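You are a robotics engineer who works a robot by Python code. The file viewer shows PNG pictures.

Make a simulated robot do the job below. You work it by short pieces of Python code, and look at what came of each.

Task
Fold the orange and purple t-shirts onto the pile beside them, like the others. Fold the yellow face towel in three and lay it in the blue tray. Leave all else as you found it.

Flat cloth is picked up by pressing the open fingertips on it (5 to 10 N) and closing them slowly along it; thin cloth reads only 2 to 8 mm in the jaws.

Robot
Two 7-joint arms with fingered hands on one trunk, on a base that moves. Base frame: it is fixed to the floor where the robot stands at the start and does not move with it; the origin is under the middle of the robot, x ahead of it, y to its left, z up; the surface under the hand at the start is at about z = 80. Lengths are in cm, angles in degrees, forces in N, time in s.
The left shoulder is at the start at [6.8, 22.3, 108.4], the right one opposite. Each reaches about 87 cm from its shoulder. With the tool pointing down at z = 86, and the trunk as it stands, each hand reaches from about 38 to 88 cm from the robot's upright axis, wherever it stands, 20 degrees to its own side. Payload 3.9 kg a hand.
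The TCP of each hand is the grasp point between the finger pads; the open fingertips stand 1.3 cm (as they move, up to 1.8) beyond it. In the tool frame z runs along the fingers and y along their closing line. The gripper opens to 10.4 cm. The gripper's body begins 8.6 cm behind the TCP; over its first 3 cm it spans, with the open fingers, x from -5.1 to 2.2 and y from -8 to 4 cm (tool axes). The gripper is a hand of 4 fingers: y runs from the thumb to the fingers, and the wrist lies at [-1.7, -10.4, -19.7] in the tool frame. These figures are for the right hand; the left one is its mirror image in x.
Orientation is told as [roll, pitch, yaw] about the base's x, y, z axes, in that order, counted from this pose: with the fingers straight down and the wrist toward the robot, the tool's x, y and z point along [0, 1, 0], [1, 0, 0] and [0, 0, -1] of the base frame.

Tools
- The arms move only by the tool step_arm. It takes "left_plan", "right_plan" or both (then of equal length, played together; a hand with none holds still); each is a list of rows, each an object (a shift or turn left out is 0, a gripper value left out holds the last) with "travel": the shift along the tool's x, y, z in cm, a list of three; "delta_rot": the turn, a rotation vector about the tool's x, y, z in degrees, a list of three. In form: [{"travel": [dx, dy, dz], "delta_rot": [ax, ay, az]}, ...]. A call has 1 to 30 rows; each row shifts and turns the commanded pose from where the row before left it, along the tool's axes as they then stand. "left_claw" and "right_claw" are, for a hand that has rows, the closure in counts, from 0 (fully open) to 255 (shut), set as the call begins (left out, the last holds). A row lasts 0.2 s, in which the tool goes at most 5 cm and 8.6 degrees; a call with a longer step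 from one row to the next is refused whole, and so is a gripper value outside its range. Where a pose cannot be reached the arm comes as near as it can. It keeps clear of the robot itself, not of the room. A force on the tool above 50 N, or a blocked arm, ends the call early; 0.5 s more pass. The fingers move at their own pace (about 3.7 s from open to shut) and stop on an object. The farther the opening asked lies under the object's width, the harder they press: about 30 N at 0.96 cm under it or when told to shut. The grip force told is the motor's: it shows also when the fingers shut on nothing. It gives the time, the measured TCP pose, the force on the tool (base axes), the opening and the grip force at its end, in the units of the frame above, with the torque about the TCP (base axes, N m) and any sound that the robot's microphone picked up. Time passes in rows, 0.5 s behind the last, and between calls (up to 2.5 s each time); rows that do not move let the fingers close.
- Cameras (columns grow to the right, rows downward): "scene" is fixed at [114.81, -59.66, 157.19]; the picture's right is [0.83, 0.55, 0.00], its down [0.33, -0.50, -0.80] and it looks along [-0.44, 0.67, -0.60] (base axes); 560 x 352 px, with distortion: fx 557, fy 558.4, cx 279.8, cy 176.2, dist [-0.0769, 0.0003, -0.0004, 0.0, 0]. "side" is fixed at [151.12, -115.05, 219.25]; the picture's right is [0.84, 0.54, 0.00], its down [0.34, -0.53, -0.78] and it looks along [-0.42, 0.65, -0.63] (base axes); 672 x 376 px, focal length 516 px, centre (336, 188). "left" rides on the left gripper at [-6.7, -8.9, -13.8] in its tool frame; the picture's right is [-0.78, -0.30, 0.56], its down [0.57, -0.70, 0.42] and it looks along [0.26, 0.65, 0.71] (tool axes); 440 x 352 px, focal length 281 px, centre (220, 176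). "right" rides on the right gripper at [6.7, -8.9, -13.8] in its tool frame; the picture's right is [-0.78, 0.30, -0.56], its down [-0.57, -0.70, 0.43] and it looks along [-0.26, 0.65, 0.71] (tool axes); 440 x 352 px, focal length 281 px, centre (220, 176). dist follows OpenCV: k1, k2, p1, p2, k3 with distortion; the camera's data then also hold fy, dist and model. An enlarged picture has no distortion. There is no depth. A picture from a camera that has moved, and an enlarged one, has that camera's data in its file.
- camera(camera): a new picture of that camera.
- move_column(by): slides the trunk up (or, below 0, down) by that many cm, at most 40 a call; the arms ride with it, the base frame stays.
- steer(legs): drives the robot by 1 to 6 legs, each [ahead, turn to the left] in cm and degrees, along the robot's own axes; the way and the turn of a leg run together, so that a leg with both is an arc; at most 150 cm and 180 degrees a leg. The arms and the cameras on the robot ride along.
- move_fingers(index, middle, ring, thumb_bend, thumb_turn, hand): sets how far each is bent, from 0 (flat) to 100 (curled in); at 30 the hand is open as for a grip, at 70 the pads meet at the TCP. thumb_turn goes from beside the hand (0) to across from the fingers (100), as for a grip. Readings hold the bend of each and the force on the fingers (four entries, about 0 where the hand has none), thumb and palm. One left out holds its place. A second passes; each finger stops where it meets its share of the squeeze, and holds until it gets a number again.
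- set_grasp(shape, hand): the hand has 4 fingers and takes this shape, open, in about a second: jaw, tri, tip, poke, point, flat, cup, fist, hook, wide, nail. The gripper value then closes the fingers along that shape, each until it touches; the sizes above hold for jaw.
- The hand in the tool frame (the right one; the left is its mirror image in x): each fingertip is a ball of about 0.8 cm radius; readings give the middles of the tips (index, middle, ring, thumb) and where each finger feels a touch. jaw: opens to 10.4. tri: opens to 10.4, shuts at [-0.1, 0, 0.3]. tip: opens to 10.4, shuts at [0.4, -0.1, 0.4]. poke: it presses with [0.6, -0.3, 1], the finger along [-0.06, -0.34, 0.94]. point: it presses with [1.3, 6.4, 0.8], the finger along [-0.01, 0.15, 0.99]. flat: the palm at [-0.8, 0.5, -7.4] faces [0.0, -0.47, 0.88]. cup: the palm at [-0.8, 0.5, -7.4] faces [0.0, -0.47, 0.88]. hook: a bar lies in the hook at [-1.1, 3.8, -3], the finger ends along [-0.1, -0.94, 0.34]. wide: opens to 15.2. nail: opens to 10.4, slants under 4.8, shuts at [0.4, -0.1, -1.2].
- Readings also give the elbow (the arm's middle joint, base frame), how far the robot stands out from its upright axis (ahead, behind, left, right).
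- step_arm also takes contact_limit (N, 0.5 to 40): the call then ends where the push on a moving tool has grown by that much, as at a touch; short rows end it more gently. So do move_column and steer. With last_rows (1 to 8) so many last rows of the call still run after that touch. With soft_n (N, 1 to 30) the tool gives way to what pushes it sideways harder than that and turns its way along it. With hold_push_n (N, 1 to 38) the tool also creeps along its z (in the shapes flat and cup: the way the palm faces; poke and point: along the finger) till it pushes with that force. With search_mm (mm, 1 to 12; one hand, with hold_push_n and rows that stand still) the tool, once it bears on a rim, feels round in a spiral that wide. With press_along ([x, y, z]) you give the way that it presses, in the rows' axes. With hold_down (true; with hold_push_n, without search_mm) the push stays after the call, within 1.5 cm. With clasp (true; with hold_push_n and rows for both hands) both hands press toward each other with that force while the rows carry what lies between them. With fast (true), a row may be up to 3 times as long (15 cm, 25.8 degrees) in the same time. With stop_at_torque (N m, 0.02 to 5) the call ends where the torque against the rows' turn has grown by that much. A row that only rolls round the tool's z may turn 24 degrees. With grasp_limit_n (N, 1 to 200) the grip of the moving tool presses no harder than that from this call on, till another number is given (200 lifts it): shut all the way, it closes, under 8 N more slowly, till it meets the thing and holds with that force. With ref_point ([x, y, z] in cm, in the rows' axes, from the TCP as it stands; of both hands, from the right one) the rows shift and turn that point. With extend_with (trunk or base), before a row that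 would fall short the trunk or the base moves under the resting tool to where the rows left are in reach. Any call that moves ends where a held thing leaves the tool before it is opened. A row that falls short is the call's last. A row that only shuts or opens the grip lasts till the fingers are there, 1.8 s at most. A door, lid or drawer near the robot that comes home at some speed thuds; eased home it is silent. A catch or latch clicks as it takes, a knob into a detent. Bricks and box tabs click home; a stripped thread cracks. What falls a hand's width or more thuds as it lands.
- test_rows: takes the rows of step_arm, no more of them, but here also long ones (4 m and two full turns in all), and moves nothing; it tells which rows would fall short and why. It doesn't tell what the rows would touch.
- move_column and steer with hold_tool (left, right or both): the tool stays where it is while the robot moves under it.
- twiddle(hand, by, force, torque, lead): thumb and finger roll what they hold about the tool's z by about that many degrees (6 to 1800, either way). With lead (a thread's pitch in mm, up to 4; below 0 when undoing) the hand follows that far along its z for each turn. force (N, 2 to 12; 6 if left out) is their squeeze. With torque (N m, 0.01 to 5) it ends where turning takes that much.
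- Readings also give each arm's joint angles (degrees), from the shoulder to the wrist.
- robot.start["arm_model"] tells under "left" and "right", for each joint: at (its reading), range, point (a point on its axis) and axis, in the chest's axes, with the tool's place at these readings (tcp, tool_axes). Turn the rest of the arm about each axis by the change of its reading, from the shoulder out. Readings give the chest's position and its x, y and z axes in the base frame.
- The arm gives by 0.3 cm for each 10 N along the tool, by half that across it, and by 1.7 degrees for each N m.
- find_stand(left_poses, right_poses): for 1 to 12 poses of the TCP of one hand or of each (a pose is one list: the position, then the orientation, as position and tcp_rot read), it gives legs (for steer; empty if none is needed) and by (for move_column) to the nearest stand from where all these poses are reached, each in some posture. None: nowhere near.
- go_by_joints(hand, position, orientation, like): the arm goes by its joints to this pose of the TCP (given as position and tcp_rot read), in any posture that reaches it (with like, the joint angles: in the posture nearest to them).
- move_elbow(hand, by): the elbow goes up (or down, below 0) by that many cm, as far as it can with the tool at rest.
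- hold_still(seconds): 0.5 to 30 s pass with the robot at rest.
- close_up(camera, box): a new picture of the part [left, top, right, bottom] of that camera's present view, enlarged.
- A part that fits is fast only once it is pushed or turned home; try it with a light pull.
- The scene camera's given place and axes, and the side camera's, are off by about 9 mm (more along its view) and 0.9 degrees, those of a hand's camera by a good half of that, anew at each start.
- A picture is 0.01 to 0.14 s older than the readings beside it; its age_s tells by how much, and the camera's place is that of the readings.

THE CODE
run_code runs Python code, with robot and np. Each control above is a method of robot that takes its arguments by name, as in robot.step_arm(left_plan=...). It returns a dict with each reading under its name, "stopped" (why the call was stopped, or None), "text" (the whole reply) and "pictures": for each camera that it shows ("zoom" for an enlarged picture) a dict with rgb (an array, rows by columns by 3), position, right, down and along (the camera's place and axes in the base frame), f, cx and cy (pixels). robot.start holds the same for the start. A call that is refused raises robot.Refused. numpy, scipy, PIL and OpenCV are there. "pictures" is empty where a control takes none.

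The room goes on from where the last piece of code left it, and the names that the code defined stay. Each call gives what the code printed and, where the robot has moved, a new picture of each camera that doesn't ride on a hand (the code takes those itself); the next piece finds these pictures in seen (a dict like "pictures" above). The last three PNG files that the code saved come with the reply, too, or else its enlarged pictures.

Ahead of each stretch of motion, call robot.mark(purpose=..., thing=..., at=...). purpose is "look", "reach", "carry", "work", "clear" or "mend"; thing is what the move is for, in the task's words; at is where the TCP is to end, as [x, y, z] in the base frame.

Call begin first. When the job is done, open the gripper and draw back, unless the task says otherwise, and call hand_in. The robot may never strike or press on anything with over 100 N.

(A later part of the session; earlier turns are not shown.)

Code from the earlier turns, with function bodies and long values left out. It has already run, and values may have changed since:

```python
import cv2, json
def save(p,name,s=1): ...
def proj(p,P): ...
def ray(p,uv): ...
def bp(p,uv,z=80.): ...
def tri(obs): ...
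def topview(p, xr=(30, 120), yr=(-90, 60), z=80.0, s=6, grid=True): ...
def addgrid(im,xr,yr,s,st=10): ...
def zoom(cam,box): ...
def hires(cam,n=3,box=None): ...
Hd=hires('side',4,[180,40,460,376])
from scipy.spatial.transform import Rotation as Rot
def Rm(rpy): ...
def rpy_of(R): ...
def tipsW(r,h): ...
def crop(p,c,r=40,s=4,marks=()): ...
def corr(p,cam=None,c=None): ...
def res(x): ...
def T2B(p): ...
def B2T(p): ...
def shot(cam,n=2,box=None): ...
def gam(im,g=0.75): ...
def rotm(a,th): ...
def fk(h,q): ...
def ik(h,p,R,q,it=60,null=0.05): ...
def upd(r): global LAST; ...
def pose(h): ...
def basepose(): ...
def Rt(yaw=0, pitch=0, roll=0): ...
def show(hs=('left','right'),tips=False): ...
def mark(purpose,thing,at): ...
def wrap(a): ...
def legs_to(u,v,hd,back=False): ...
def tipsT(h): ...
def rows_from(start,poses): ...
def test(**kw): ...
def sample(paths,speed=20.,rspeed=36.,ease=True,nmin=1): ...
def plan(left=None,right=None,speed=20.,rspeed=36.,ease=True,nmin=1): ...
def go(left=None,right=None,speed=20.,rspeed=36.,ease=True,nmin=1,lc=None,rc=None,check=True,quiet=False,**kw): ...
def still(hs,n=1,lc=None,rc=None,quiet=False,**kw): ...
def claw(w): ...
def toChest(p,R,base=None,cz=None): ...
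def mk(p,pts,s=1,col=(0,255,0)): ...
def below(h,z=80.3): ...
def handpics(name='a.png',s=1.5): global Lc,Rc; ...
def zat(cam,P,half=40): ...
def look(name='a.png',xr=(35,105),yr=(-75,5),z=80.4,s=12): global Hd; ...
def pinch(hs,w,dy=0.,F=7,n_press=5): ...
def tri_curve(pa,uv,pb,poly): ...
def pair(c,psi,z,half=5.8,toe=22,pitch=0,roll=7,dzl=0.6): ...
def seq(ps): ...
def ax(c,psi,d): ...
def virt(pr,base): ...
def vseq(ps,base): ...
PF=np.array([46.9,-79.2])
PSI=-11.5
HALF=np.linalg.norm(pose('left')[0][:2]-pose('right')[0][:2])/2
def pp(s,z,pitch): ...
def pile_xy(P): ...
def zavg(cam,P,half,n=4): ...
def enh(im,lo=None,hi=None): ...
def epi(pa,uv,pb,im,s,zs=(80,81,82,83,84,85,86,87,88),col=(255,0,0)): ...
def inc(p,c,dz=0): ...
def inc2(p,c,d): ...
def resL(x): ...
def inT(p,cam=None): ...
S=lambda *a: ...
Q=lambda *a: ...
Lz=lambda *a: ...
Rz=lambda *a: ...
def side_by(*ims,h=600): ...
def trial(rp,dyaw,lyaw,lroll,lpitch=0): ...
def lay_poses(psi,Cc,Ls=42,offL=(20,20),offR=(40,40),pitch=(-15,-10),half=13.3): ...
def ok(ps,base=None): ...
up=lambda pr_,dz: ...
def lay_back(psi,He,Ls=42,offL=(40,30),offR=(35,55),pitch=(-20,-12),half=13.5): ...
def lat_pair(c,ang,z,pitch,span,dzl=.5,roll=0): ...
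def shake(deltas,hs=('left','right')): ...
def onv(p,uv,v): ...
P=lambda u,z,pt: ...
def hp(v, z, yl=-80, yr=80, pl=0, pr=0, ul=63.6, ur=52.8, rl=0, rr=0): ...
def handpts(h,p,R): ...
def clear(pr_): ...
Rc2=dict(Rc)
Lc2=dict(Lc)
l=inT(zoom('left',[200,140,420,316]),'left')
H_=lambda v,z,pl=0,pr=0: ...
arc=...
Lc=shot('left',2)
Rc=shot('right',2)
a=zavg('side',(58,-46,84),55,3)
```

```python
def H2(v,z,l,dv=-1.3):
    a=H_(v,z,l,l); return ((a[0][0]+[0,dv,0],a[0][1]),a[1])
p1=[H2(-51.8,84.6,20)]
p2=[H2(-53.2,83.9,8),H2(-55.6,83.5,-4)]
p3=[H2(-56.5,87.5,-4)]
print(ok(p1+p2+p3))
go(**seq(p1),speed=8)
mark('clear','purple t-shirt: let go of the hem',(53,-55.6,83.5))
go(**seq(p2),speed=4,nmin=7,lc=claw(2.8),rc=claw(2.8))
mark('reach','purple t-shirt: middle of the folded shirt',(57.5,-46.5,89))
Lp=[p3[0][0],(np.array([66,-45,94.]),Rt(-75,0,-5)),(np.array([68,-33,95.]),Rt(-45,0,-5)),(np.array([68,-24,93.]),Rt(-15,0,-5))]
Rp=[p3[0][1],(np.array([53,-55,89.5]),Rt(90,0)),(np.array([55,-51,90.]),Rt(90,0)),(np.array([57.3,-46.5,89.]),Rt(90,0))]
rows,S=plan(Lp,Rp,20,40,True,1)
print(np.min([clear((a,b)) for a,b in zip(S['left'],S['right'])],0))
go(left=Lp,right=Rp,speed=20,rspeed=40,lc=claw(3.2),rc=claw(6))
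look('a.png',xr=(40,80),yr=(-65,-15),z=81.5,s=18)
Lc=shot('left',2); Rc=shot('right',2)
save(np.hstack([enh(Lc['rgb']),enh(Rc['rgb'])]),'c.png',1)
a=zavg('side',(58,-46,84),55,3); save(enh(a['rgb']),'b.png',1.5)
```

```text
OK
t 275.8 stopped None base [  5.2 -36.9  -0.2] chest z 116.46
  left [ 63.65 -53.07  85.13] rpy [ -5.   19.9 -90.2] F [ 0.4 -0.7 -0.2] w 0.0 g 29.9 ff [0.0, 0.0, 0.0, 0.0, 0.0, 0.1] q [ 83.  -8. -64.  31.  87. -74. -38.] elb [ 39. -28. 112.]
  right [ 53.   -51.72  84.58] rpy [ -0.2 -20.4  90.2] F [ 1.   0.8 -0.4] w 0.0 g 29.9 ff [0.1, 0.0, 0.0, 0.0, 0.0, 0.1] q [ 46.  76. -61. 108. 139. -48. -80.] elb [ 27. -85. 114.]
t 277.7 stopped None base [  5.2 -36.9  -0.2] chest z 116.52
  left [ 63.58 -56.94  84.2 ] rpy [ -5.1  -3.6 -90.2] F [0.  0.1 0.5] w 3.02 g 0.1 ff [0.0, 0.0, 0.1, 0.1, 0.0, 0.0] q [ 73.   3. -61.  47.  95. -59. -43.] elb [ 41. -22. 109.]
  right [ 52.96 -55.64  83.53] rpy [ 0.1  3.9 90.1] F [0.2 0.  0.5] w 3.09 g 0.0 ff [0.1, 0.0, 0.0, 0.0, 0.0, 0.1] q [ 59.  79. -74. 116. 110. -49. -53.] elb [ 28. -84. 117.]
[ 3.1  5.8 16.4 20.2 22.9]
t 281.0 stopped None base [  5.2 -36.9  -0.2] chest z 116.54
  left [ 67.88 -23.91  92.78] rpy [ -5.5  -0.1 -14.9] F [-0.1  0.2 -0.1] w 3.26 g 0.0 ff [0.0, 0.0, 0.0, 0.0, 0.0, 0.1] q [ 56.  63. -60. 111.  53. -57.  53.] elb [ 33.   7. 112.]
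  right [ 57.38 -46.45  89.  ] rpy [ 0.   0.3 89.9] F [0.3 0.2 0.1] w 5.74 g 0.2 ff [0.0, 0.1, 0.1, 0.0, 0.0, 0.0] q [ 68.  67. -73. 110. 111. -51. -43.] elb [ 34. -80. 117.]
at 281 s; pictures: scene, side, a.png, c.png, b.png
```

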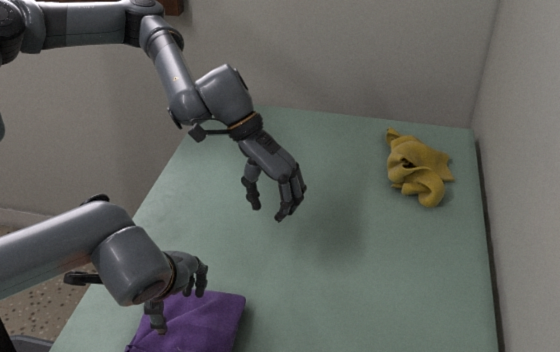

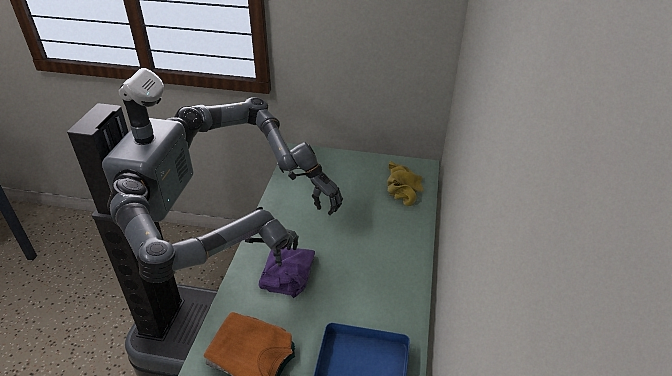

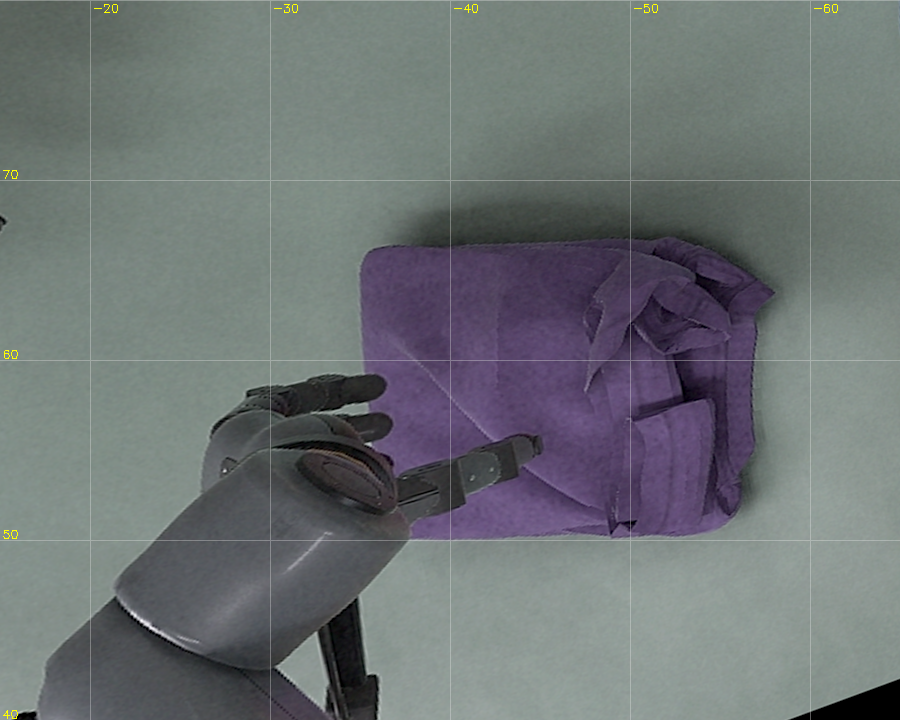

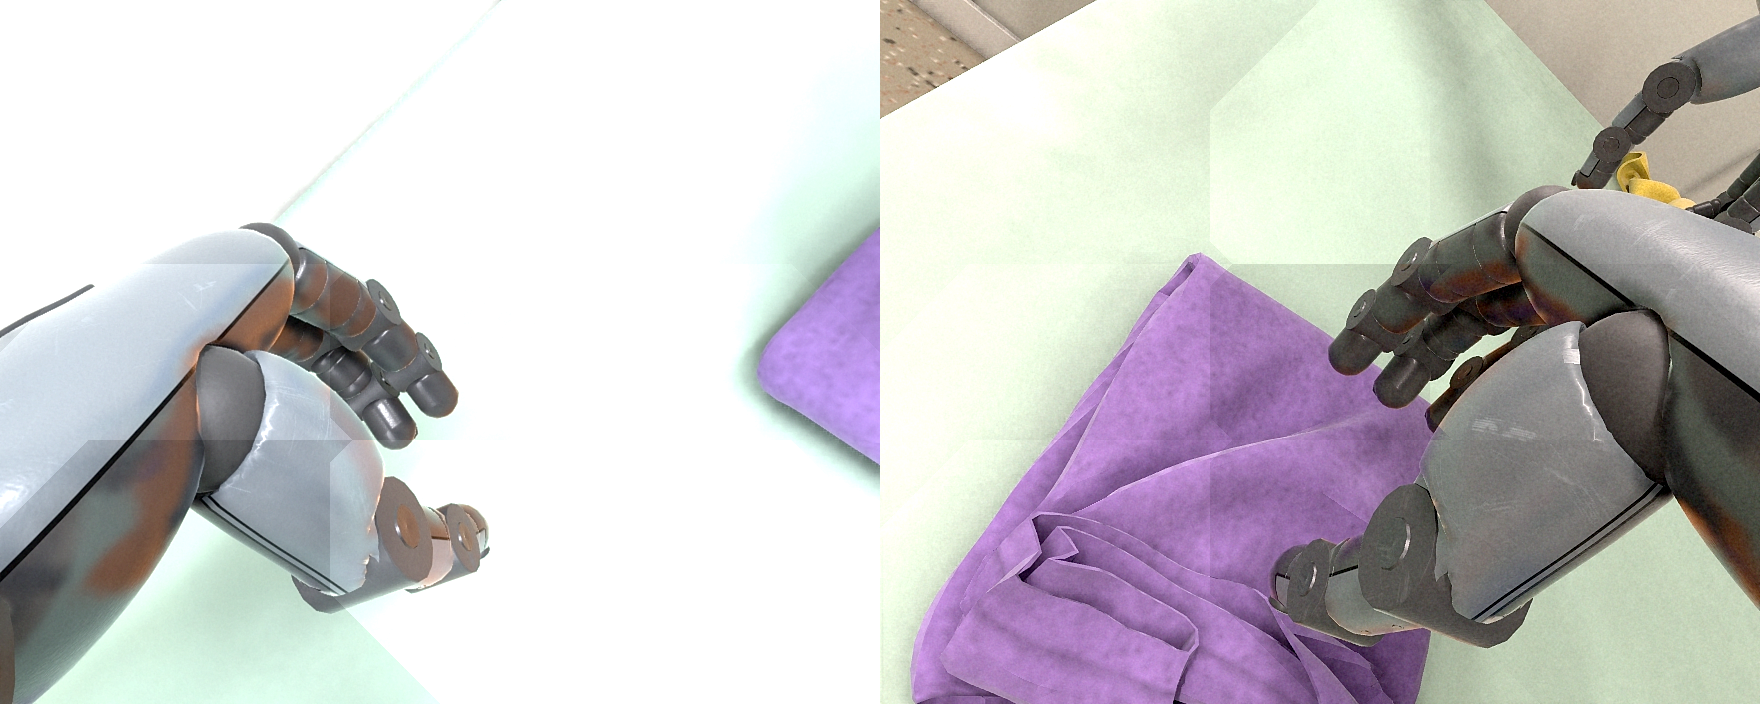

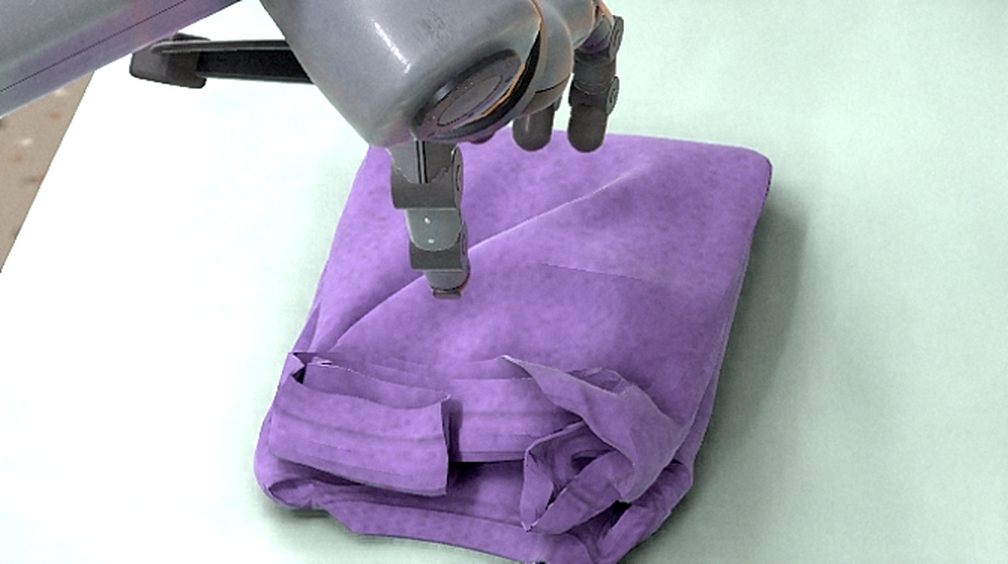

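```python
sd=a
for n,(r_,s_) in dict(hem_near=((152,517),(292,353)),flap_in=((316,630),(450,397)),apex_in=((296,703),(445,493)),apex_near=((65,660),(272,452)),tuft_tip=((400,605),(505,355)),foldcorner=((318,254),(372,146))).items():
    X,e=tri([(Rc,np.array(r_,float)),(sd,np.array(s_)/1.5)]); print(n,np.round(X,1),np.round(e,2))
s1=zavg('side',(59,-53,84),30,4); save(enh(s1['rgb']),'a.png',1.6)
r1=inT(zoom('right',[0,200,280,352]),'right'); save(enh(r1['rgb']),'b.png',2.4)
o=zavg('side',(56,-80,84),50,3); save(gam(o['rgb']),'c.png',1.4)
```

```text
hem_near [ 50.9 -50.7  83.7] [0.03 0.03]
flap_in [ 57.2 -51.3  83.1] [0.04 0.04]
apex_in [ 58.  -53.4  80.8] [0.52 0.52]
apex_near [ 51.3 -54.6  82.5] [0.02 0.02]
tuft_tip [ 59.1 -49.8  84.3] [0.06 0.06]
foldcorner [ 50.3 -37.7  82.1] [0.45 0.45]
at 281 s; pictures: a.png, b.png, c.png
```

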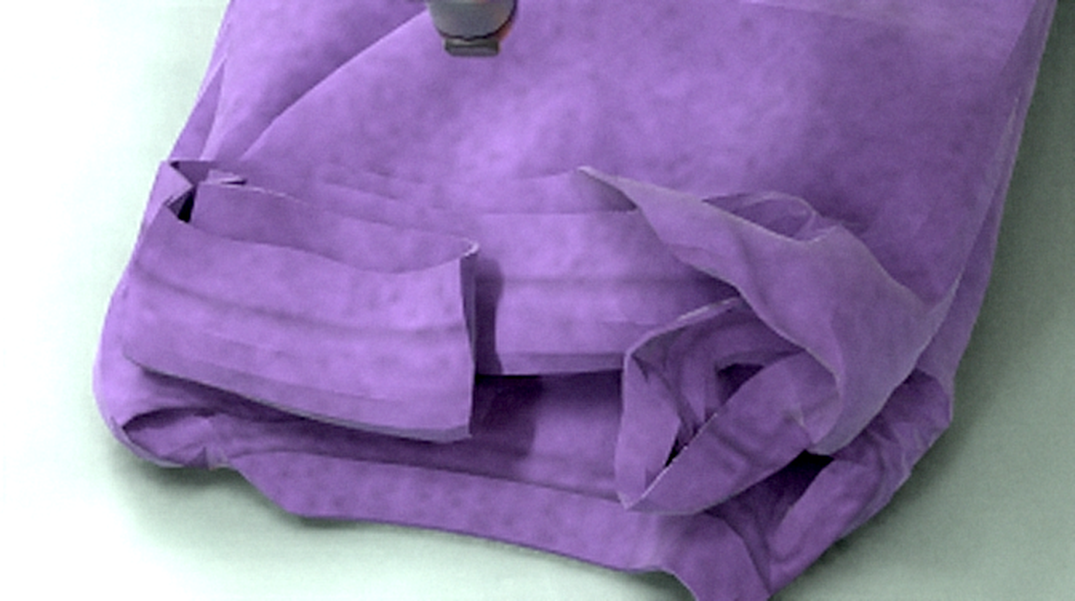

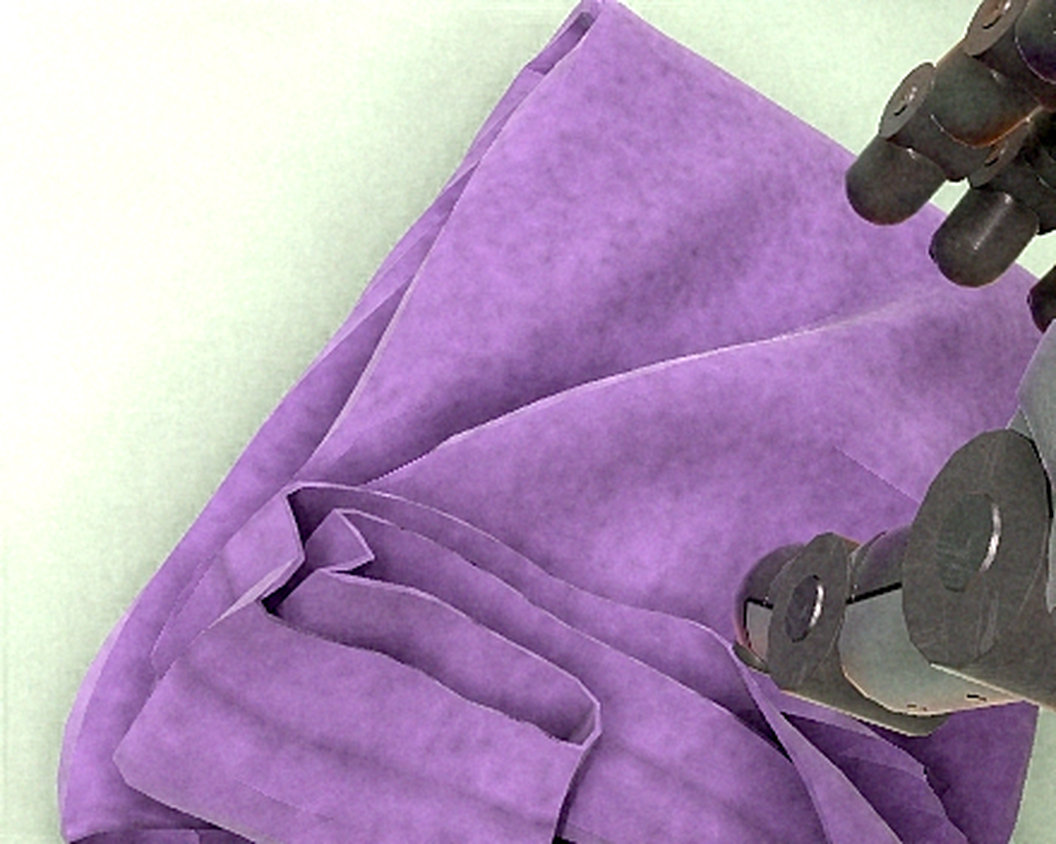

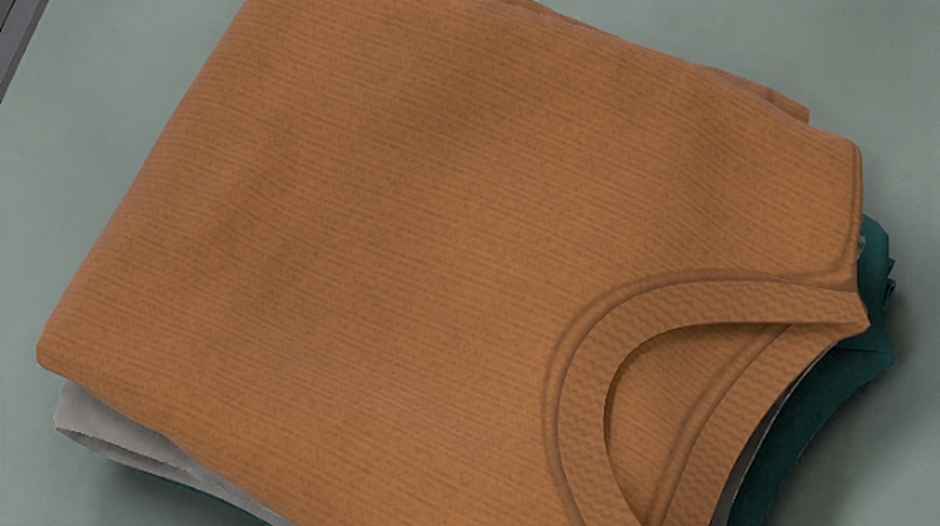

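```python
X_=lambda a:Rot.from_euler('x',a,degrees=True).as_matrix()
Lh=(np.array([60.0,-39.3,83.2]),Rt(-80,-26,0))
Rs=lambda u,v,z,yaw=90,p=12:(np.array([u,v,z]),Rt(yaw,p,0))
# finger tips lie ~3.7 cm to +v of the TCP and ~0.8 lower with pitch 12
s0=Rs(54.2,-50.8,83.6); s1=Rs(53.6,-56.5,83.5); s2=Rs(53.2,-62.5,83.1); s3=Rs(53.6,-63,87)
print(clear((Lh,s0)),clear((Lh,Rs(58.5,-50,83.6,115))))
print(ok([((Lh[0]+[0,1,4],Lh[1]),Rs(54.5,-50.3,87)),(Lh,s0),(Lh,s1),(Lh,s2),(Lh,s3)]))
mark('mend','purple t-shirt: smooth the curled hem',(53.2,-62.5,83.1))
go(left=[(Lh[0]+[1,3,5],Rt(-65,-20,0)),(Lh[0]+[0,0,0.6],Lh[1])],right=[Rs(55,-50,87.5,90,8),Rs(54.3,-50.6,85.8)],speed=18,rspeed=40,lc=255)
still(('left',),n=5,hold_push_n=4,hold_down=True,press_along=list(pose('left')[1].T@[0,0,-1.]))
print(tipsT('right'))
go(right=[s0,s1,s2,s3],speed=8)
look('a.png',xr=(40,80),yr=(-65,-15),z=81.5,s=18)
Lc=shot('left',2); Rc=shot('right',2)
save(np.hstack([enh(Lc['rgb']),enh(Rc['rgb'])]),'c.png',1)
a=zavg('side',(58,-48,84),48,3); save(enh(a['rgb']),'b.png',1.5)
```

```text
[ 1.9 17.2 19.6 31.1 36.7] [ 0.6 17.4 18.3 32.6 34.8]
OK
t 283.5 stopped None base [  5.2 -36.9  -0.2] chest z 116.45
  left [ 60.02 -39.28  83.79] rpy [ -0.  -26.1 -80.2] F [-0.1  1.2  0.3] w 0.0 g 30.3 ff [0.1, 0.0, 0.1, 0.0, 0.0, 0.0] q [ 50.  50. -63. 100. 113. -30. -52.] elb [ 35.   3. 106.]
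  right [ 54.27 -50.57  85.73] rpy [-0.2 11.8 89.8] F [ 0.  -0.2  0.8] w 5.74 g 0.1 ff [0.0, 0.1, 0.1, 0.0, 0.0, 0.1] q [ 68.  70. -79. 118.  98. -53. -34.] elb [ 33. -81. 118.]
t 284.8 stopped None base [  5.2 -36.9  -0.2] chest z 116.45
  left [ 60.06 -39.32  83.12] rpy [  0.1 -26.1 -80.2] F [0.  1.2 1.3] w 0.0 g 29.7 ff [0.0, 0.0, 0.1, 0.0, 0.0, 0.1] q [ 50.  50. -63.  99. 113. -30. -53.] elb [ 35.   3. 106.]
     tips [[-0.67, 0.38, 0.38], [1.09, 0.22, 0.38], [2.84, 0.13, -0.04], [0.15, -0.25, 0.13]] [71.0, 72.0, 72.0, 74.0, 100.0]
[[ 53.34 -47.02  84.58]
 [ 55.41 -46.91  84.49]
 [ 57.54 -47.01  85.01]
 [ 54.22 -54.5   86.2 ]]
t 287.9 stopped None base [  5.2 -36.9  -0.2] chest z 116.42
  right [ 53.57 -62.98  87.13] rpy [ 0.1 12.2 89.8] F [-0.1 -0.4  0.5] w 5.78 g 0.0 ff [0.0, 0.0, 0.1, 0.0, 0.0, 0.0] q [ 65.  86. -76. 116. 111. -57. -55.] elb [ 26. -85. 121.]
at 288 s; pictures: scene, side, a.png, c.png, b.png
```

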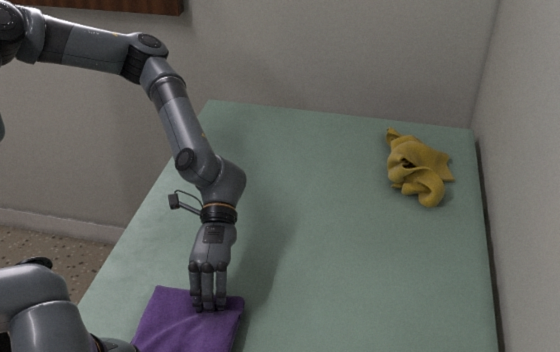

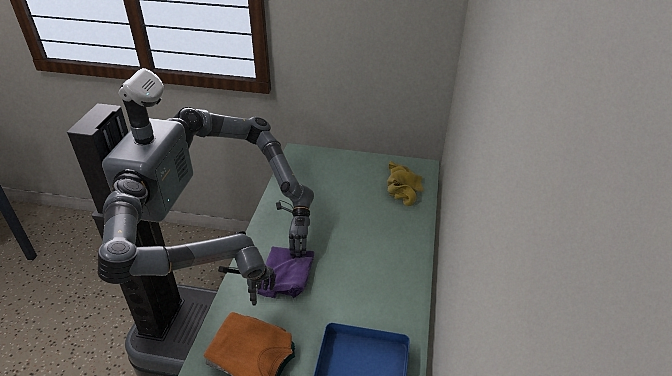

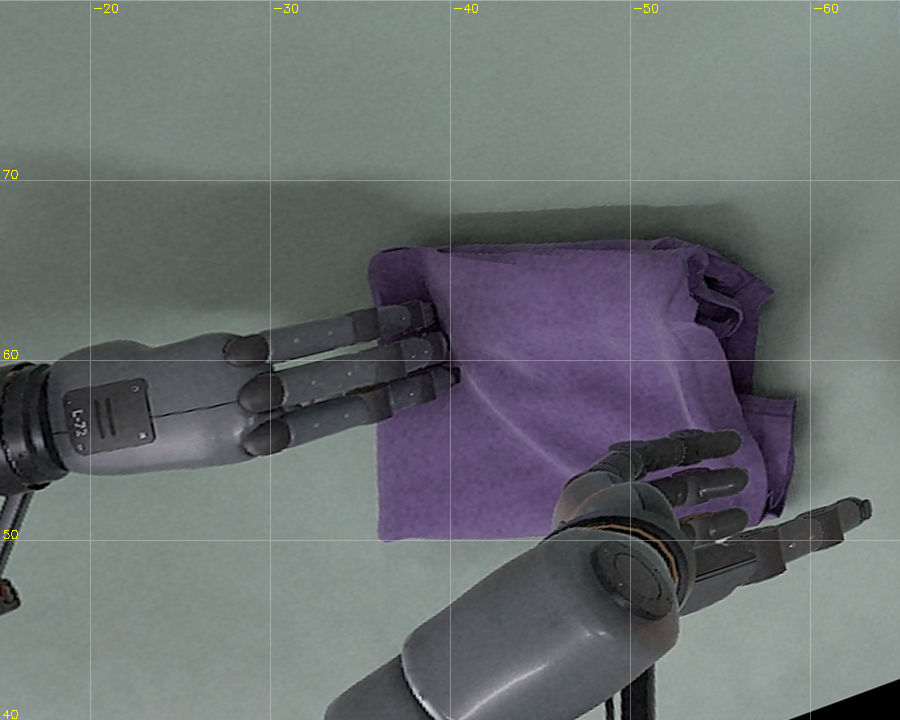

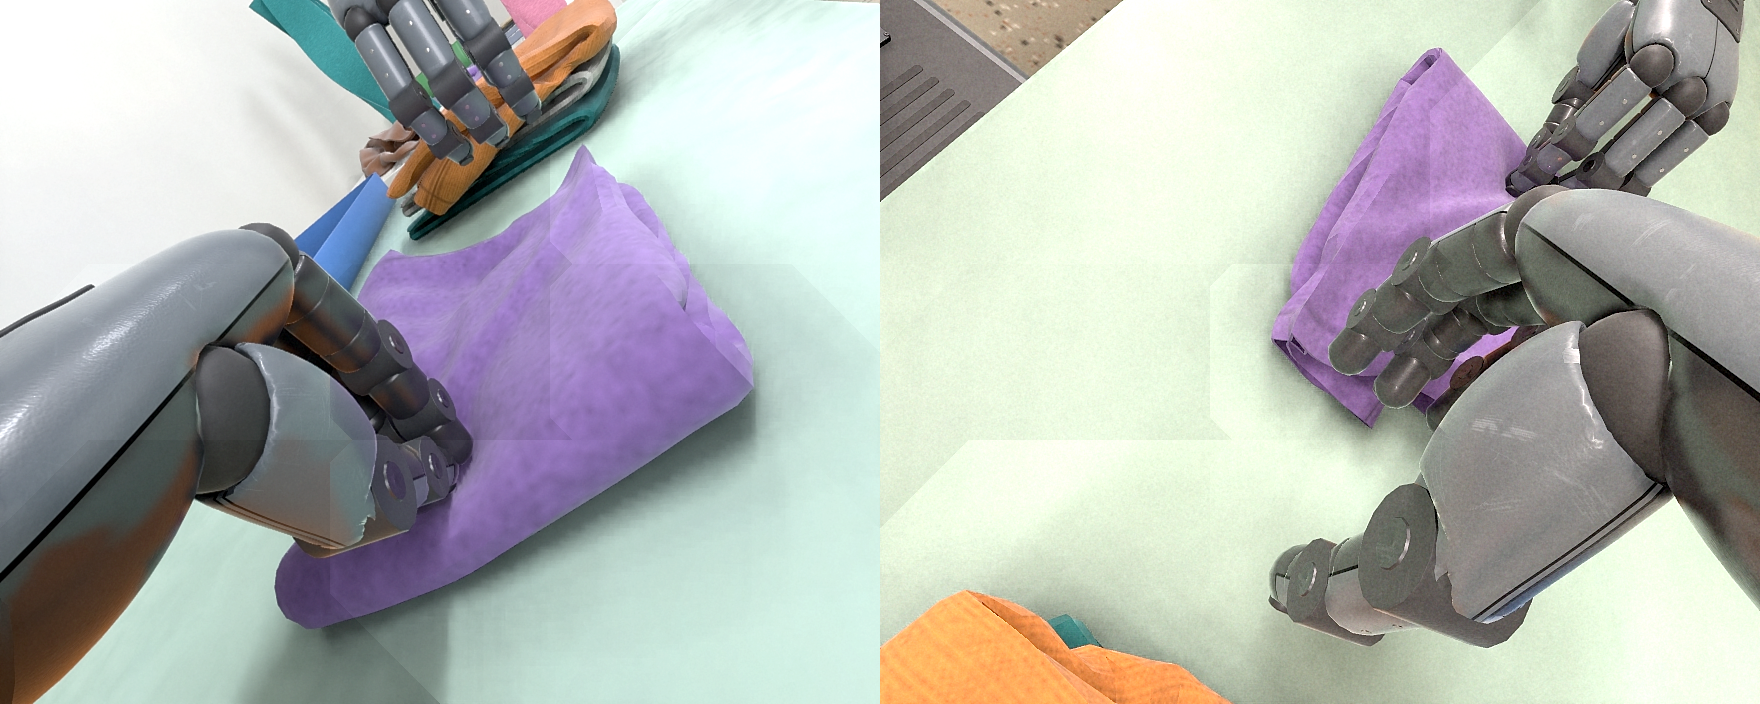

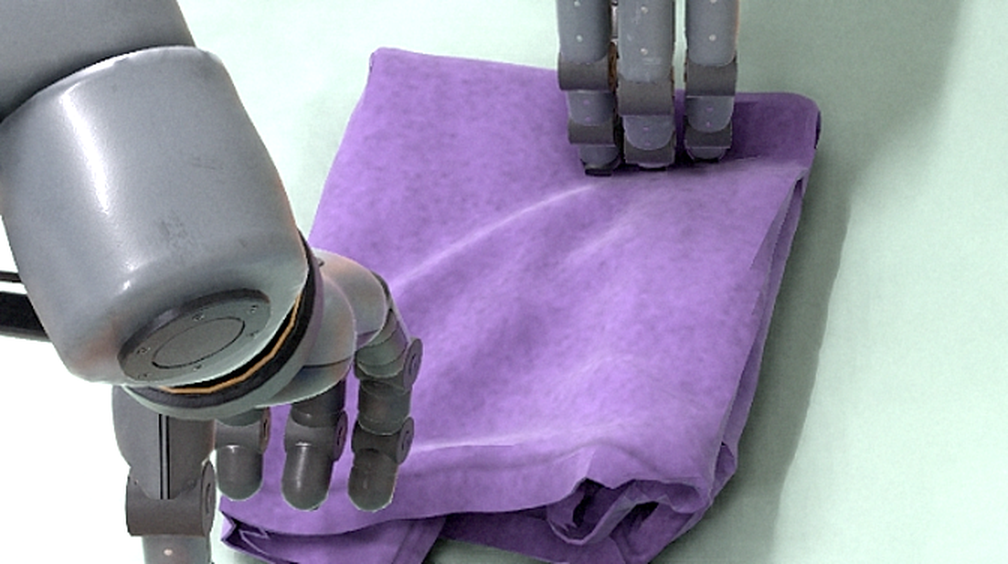

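```python
mark('reach','purple t-shirt: middle of the folded shirt',(57.5,-47.3,82.5))
pl=pose('left')
Lp=[(pl[0]+[0,1.5,4],Rt(-75,-22)),(np.array([64,-30,92.]),Rt(-50,-10,-3)),(np.array([68,-24,92.5]),Rt(-22,0,-5)),(np.array([70,-22,92.]),Rt(-12,4,-6))]
Rp=[Rs(54.5,-60,88,90,9),Rs(56.3,-53.5,88,90,4),Rs(57.4,-48,86,90,0),Rs(57.5,-47.3,82.9,90,0)]
rows,S=plan(Lp,Rp,18,40,True,1)
print(np.min([clear((a,b)) for a,b in zip(S['left'],S['right'])],0))
go(left=Lp,right=Rp,speed=18,rspeed=40,lc=claw(3.2),rc=claw(9.5))
still(('right',),n=4,hold_push_n=4)
mark('work','purple t-shirt: turn the folded shirt on the table',(60,-39.5,82))
z=pose('right')[0][2]
go(right=[(np.array([60,-39.5,z]),Rt(12,0))],speed=10,rspeed=30,hold_push_n=4)
look('a.png',xr=(40,85),yr=(-62,-15),z=81.5,s=18)
Lc=shot('left',2); Rc=shot('right',2)
save(np.hstack([enh(Lc['rgb']),enh(Rc['rgb'])]),'c.png',1)
Sc=shot('scene',3,[120,160,360,352]); save(gam(topview(Sc,xr=(40,85),yr=(-62,-15),s=18,z=81.5)),'b.png')
```

```text
[11.8 21.2 28.5 32.7 41.9]
t 290.6 stopped None base [  5.2 -36.9  -0.2] chest z 117.03
  left [ 69.94 -21.94  91.85] rpy [ -5.8   4.2 -11.7] F [0.2 0.2 0.4] w 3.12 g 0.0 ff [0.1, 0.0, 0.0, 0.0, 0.0, 0.0] q [ 68.  64. -75. 104.  63. -52.  54.] elb [ 35.   6. 117.]
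  right [ 57.42 -47.27  82.82] rpy [ 0.2  0.1 90.3] F [0.  0.3 0.7] w 9.33 g 0.2 ff [0.1, 0.0, 0.0, 0.0, 0.0, 0.0] q [ 65.  63. -78. 105. 109. -46. -49.] elb [ 34. -79. 115.]
t 291.8 stopped None base [  5.2 -36.9  -0.2] chest z 117.02
  right [ 57.48 -47.26  82.24] rpy [ 0.2  0.1 90.3] F [0.1 0.1 0.9] w 9.33 g 0.0 ff [0.1, 0.0, 0.0, 0.0, 0.0, 0.1] q [ 64.  62. -78. 104. 109. -46. -50.] elb [ 34. -79. 115.]
     tips [[1.24, 5.44, 0.37], [-1.1, 5.49, 0.33], [-3.37, 5.59, 0.09], [0.03, -5.6, 0.24]] [34.0, 34.0, 33.0, 34.0, 98.0]
t 295.4 stopped None base [  5.2 -36.9  -0.2] chest z 117.02
  right [ 59.98 -39.43  81.87] rpy [ 0.5 -0.9 11.9] F [-0.4  0.5  3.3] w 9.39 g 0.1 ff [0.0, 0.1, 0.0, 0.0, 0.0, 0.1] q [ 49.  46. -74. 112.  22. -66.  75.] elb [ 35. -75. 105.]
at 295 s; pictures: scene, side, a.png, c.png, b.png
```

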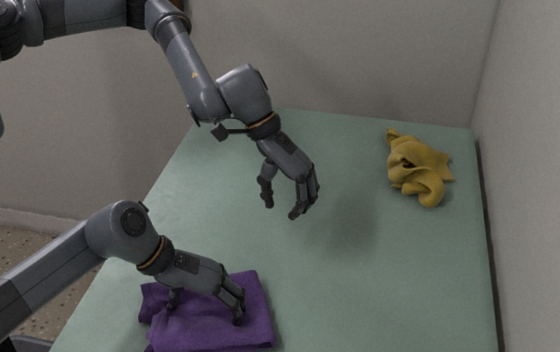

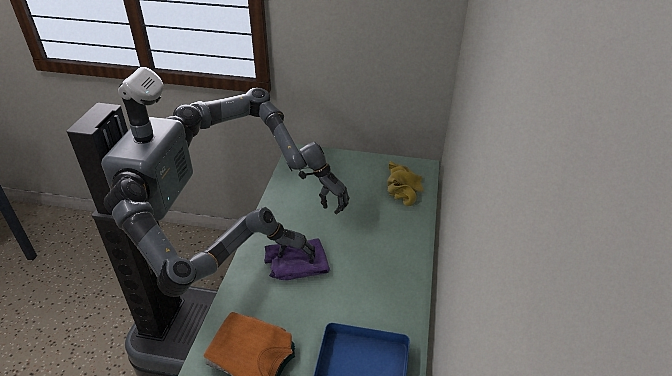

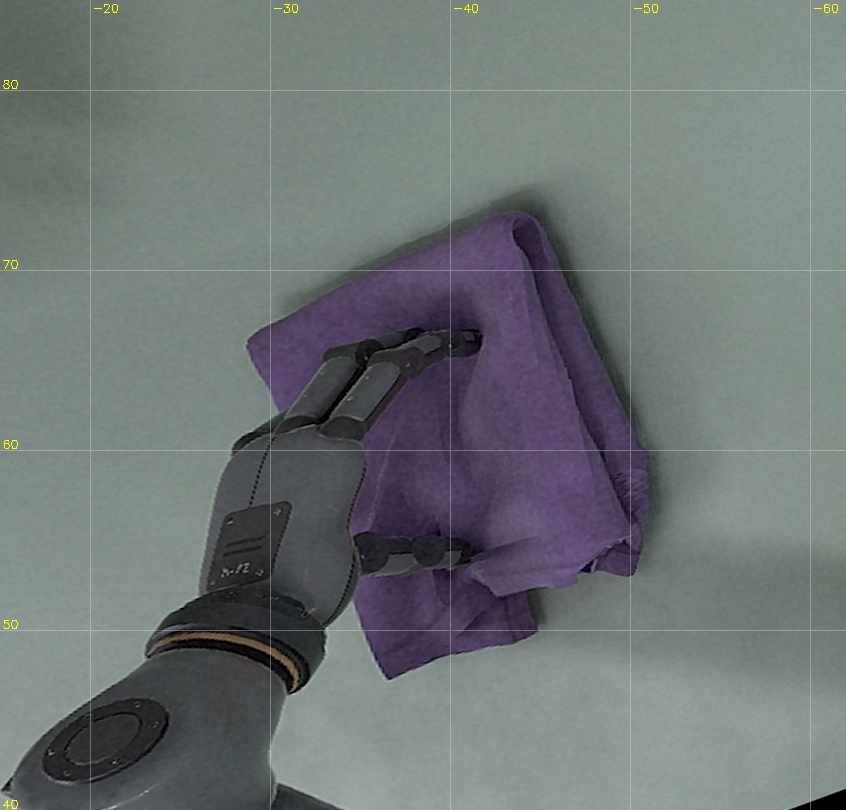

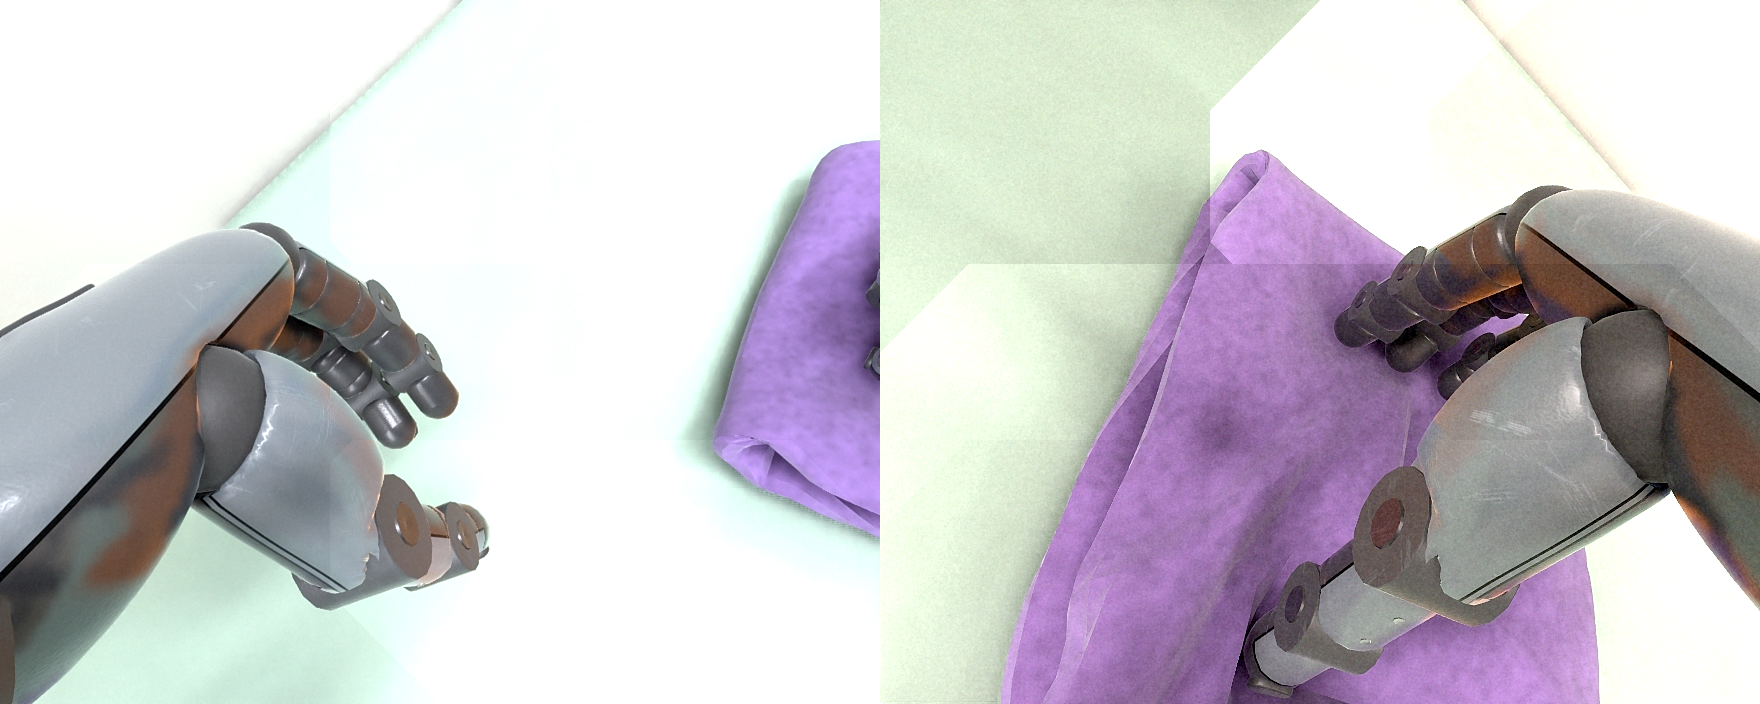

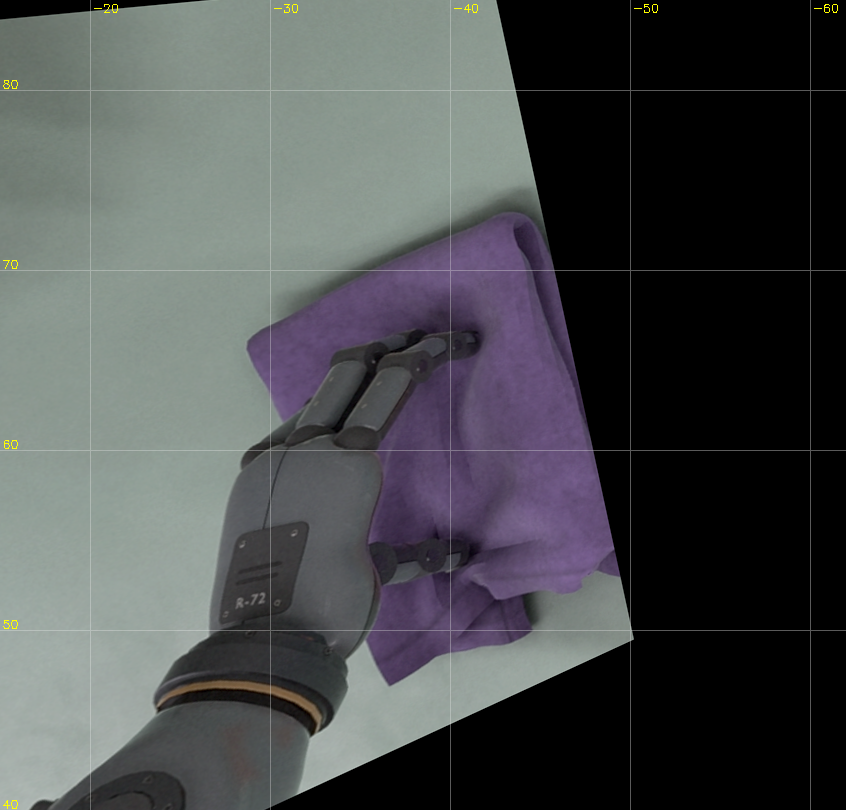

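```python
def tv(u,v): return np.array([u,v,81.5])
cl,e=tri([(Lc,(717,440)),(Hd,proj(Hd,tv(65.8,-28.7))),(Rc,(383,152))]); print(np.round(cl,1),np.round(e,2))
cr,e=tri([(Lc,(835,144)),(Hd,proj(Hd,tv(73.3,-43.6)))]); print(np.round(cr,1),np.round(e,2))
Rc2=dict(Rc); Rc2['rgb']=enh(Rc['rgb']); Lc2=dict(Lc); Lc2['rgb']=enh(Lc['rgb'])
save(np.hstack([topview(Lc2,xr=(55,80),yr=(-50,-22),s=26,z=81.2),topview(Rc2,xr=(55,80),yr=(-50,-22),s=26,z=81.2)]),'c.png')
print(HALF,PF,PSI)
```

```text
[ 66.4 -30.5  83.1] [0.31 0.24 0.25]
[ 73.4 -44.6  82.6] [0.07 0.07]
5.720439231387744 [ 46.9 -79.2] -11.5
at 295 s; pictures: c.png
```

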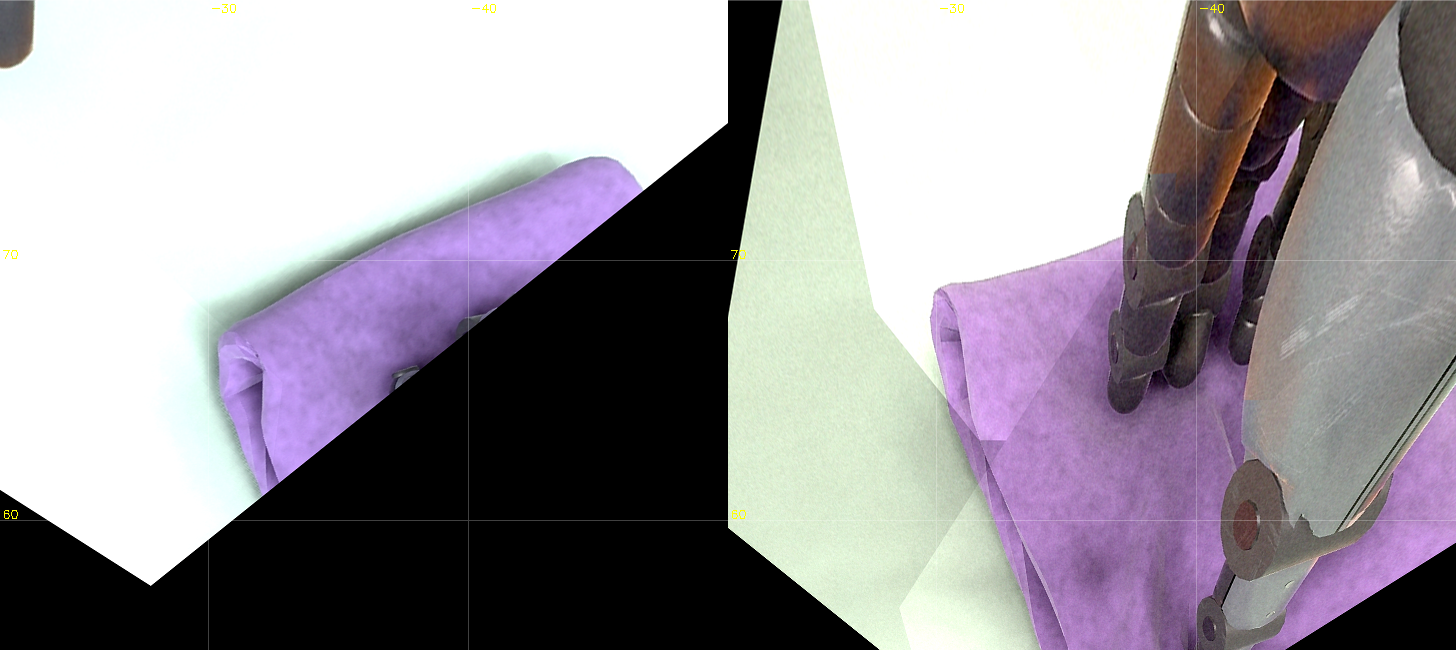

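```python
psi=25.3; FC=np.array([70.15,-37.7]); Cp=ax(FC,psi,-0.6); HALF=5.6
gp=pair(Cp,psi,81.6,half=HALF,toe=20,pitch=10,roll=7)
BASE2=(5.2,-36.9,-30)
hang=pp(23,110,-25)
vh=(virt(hang[0],BASE2),virt(hang[1],BASE2)); print([np.round(x[0],1) for x in vh],[np.round(rpy_of(x[1])) for x in vh])
print(clear(gp),clear(hang))
print(ok([up(gp,5),gp,pair(ax(Cp,psi,0),psi,90,HALF,20,0),pair(ax(Cp,psi,3),psi,101,HALF,20,-15),vh]))
print(ok([hang,pp(21.5,105.5,-25),pp(17,102.5,-25),pp(11,97.8,-24),pp(5.5,92.5,-22),pp(1.2,88.6,-22),pp(-3,89,-14),pp(-4,95,-14)],BASE2))
mark('reach','purple t-shirt: ends of the fold',gp[1][0])
pr=pose('right')
Lp=[(np.array([69.5,-23.5,91.5]),Rt(-6,6,-6)),(gp[0][0]+[0,3.5,7],gp[0][1]),up(gp,3.4)[0]]
Rp=[(pr[0]+[0.5,-0.5,4.5],Rt(15,1)),(gp[1][0]+[-3,-0.5,6.5],gp[1][1]),up(gp,3.4)[1]]
rows,S=plan(Lp,Rp,18,40,True,1)
print(np.min([clear((a,b)) for a,b in zip(S['left'],S['right'])],0))
```

```text
[array([ 82.4, -40.1, 110.6]), array([ 86. , -51.1, 110. ])] [array([  2., -23.,  -4.]), array([ -2., -23.,  40.])]
[ 4.3 11.9 11.7  8.  26. ] [ 4.7 12.2 12.2  8.4 26.4]
OK
OK
[ 4.3 11.4 11.7  8.  26. ]
at 295 s; pictures: scene, side
```

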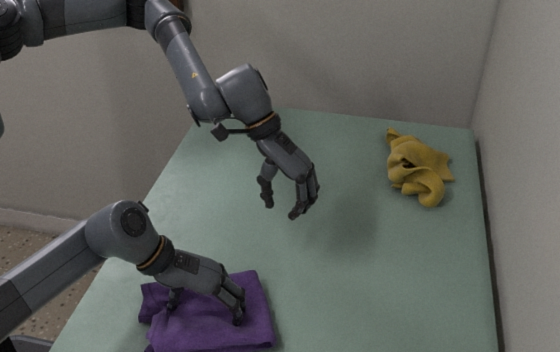

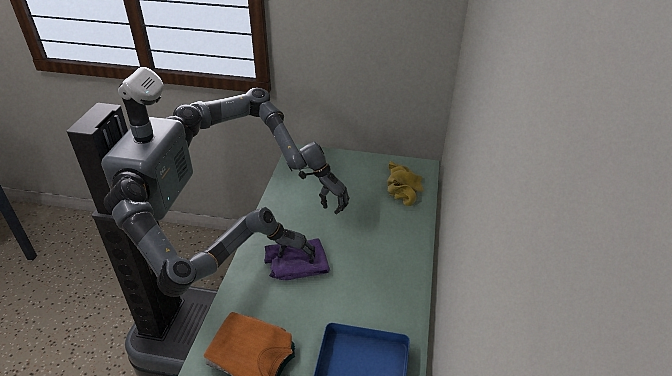

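```python
go(left=Lp[:1],right=Rp[:1],speed=14,quiet=True)
go(left=Lp[1:],right=Rp[1:],speed=12,rspeed=30,nmin=10,lc=claw(3.4),rc=claw(3.4))
Lc=shot('left',2); Rc=shot('right',2)
Rc2=dict(Rc); Rc2['rgb']=enh(Rc['rgb']); Lc2=dict(Lc); Lc2['rgb']=enh(Lc['rgb'])
save(np.hstack([mk(Lc,below('left',80.8)),mk(Rc,below('right',80.8))]),'c.png')
Hd=shot('side',4,[225,140,450,340]); im=gam(topview(Hd,xr=(40,85),yr=(-62,-15),s=18,z=81.5))
for t_ in np.vstack([tipsT('left'),tipsT('right')]): cv2.circle(im,(int((-15-t_[1])*18),int((85-t_[0])*18)),14,(0,255,0),1)
save(im,'a.png')
```

```text
t 299.0 stopped None base [  5.2 -36.9  -0.2] chest z 117.02
  left [ 67.25 -32.89  85.58] rpy [-10.6   9.8   4.9] F [0.1 0.4 1. ] w 3.26 g 0.0 ff [0.1, 0.0, 0.0, 0.0, 0.0, 0.0] q [ 66.  47. -78. 100.  50. -62.  85.] elb [ 39.  -1. 112.]
  right [ 72.07 -42.97  85.07] rpy [10.4  9.5 45.5] F [0.2 0.5 0.8] w 3.33 g 0.1 ff [0.0, 0.0, 0.0, 0.0, 0.1, 0.0] q [ 65.  37. -63.  71.  85. -58.  -1.] elb [ 40. -69. 110.]
at 299 s; pictures: scene, side, c.png, a.png
```

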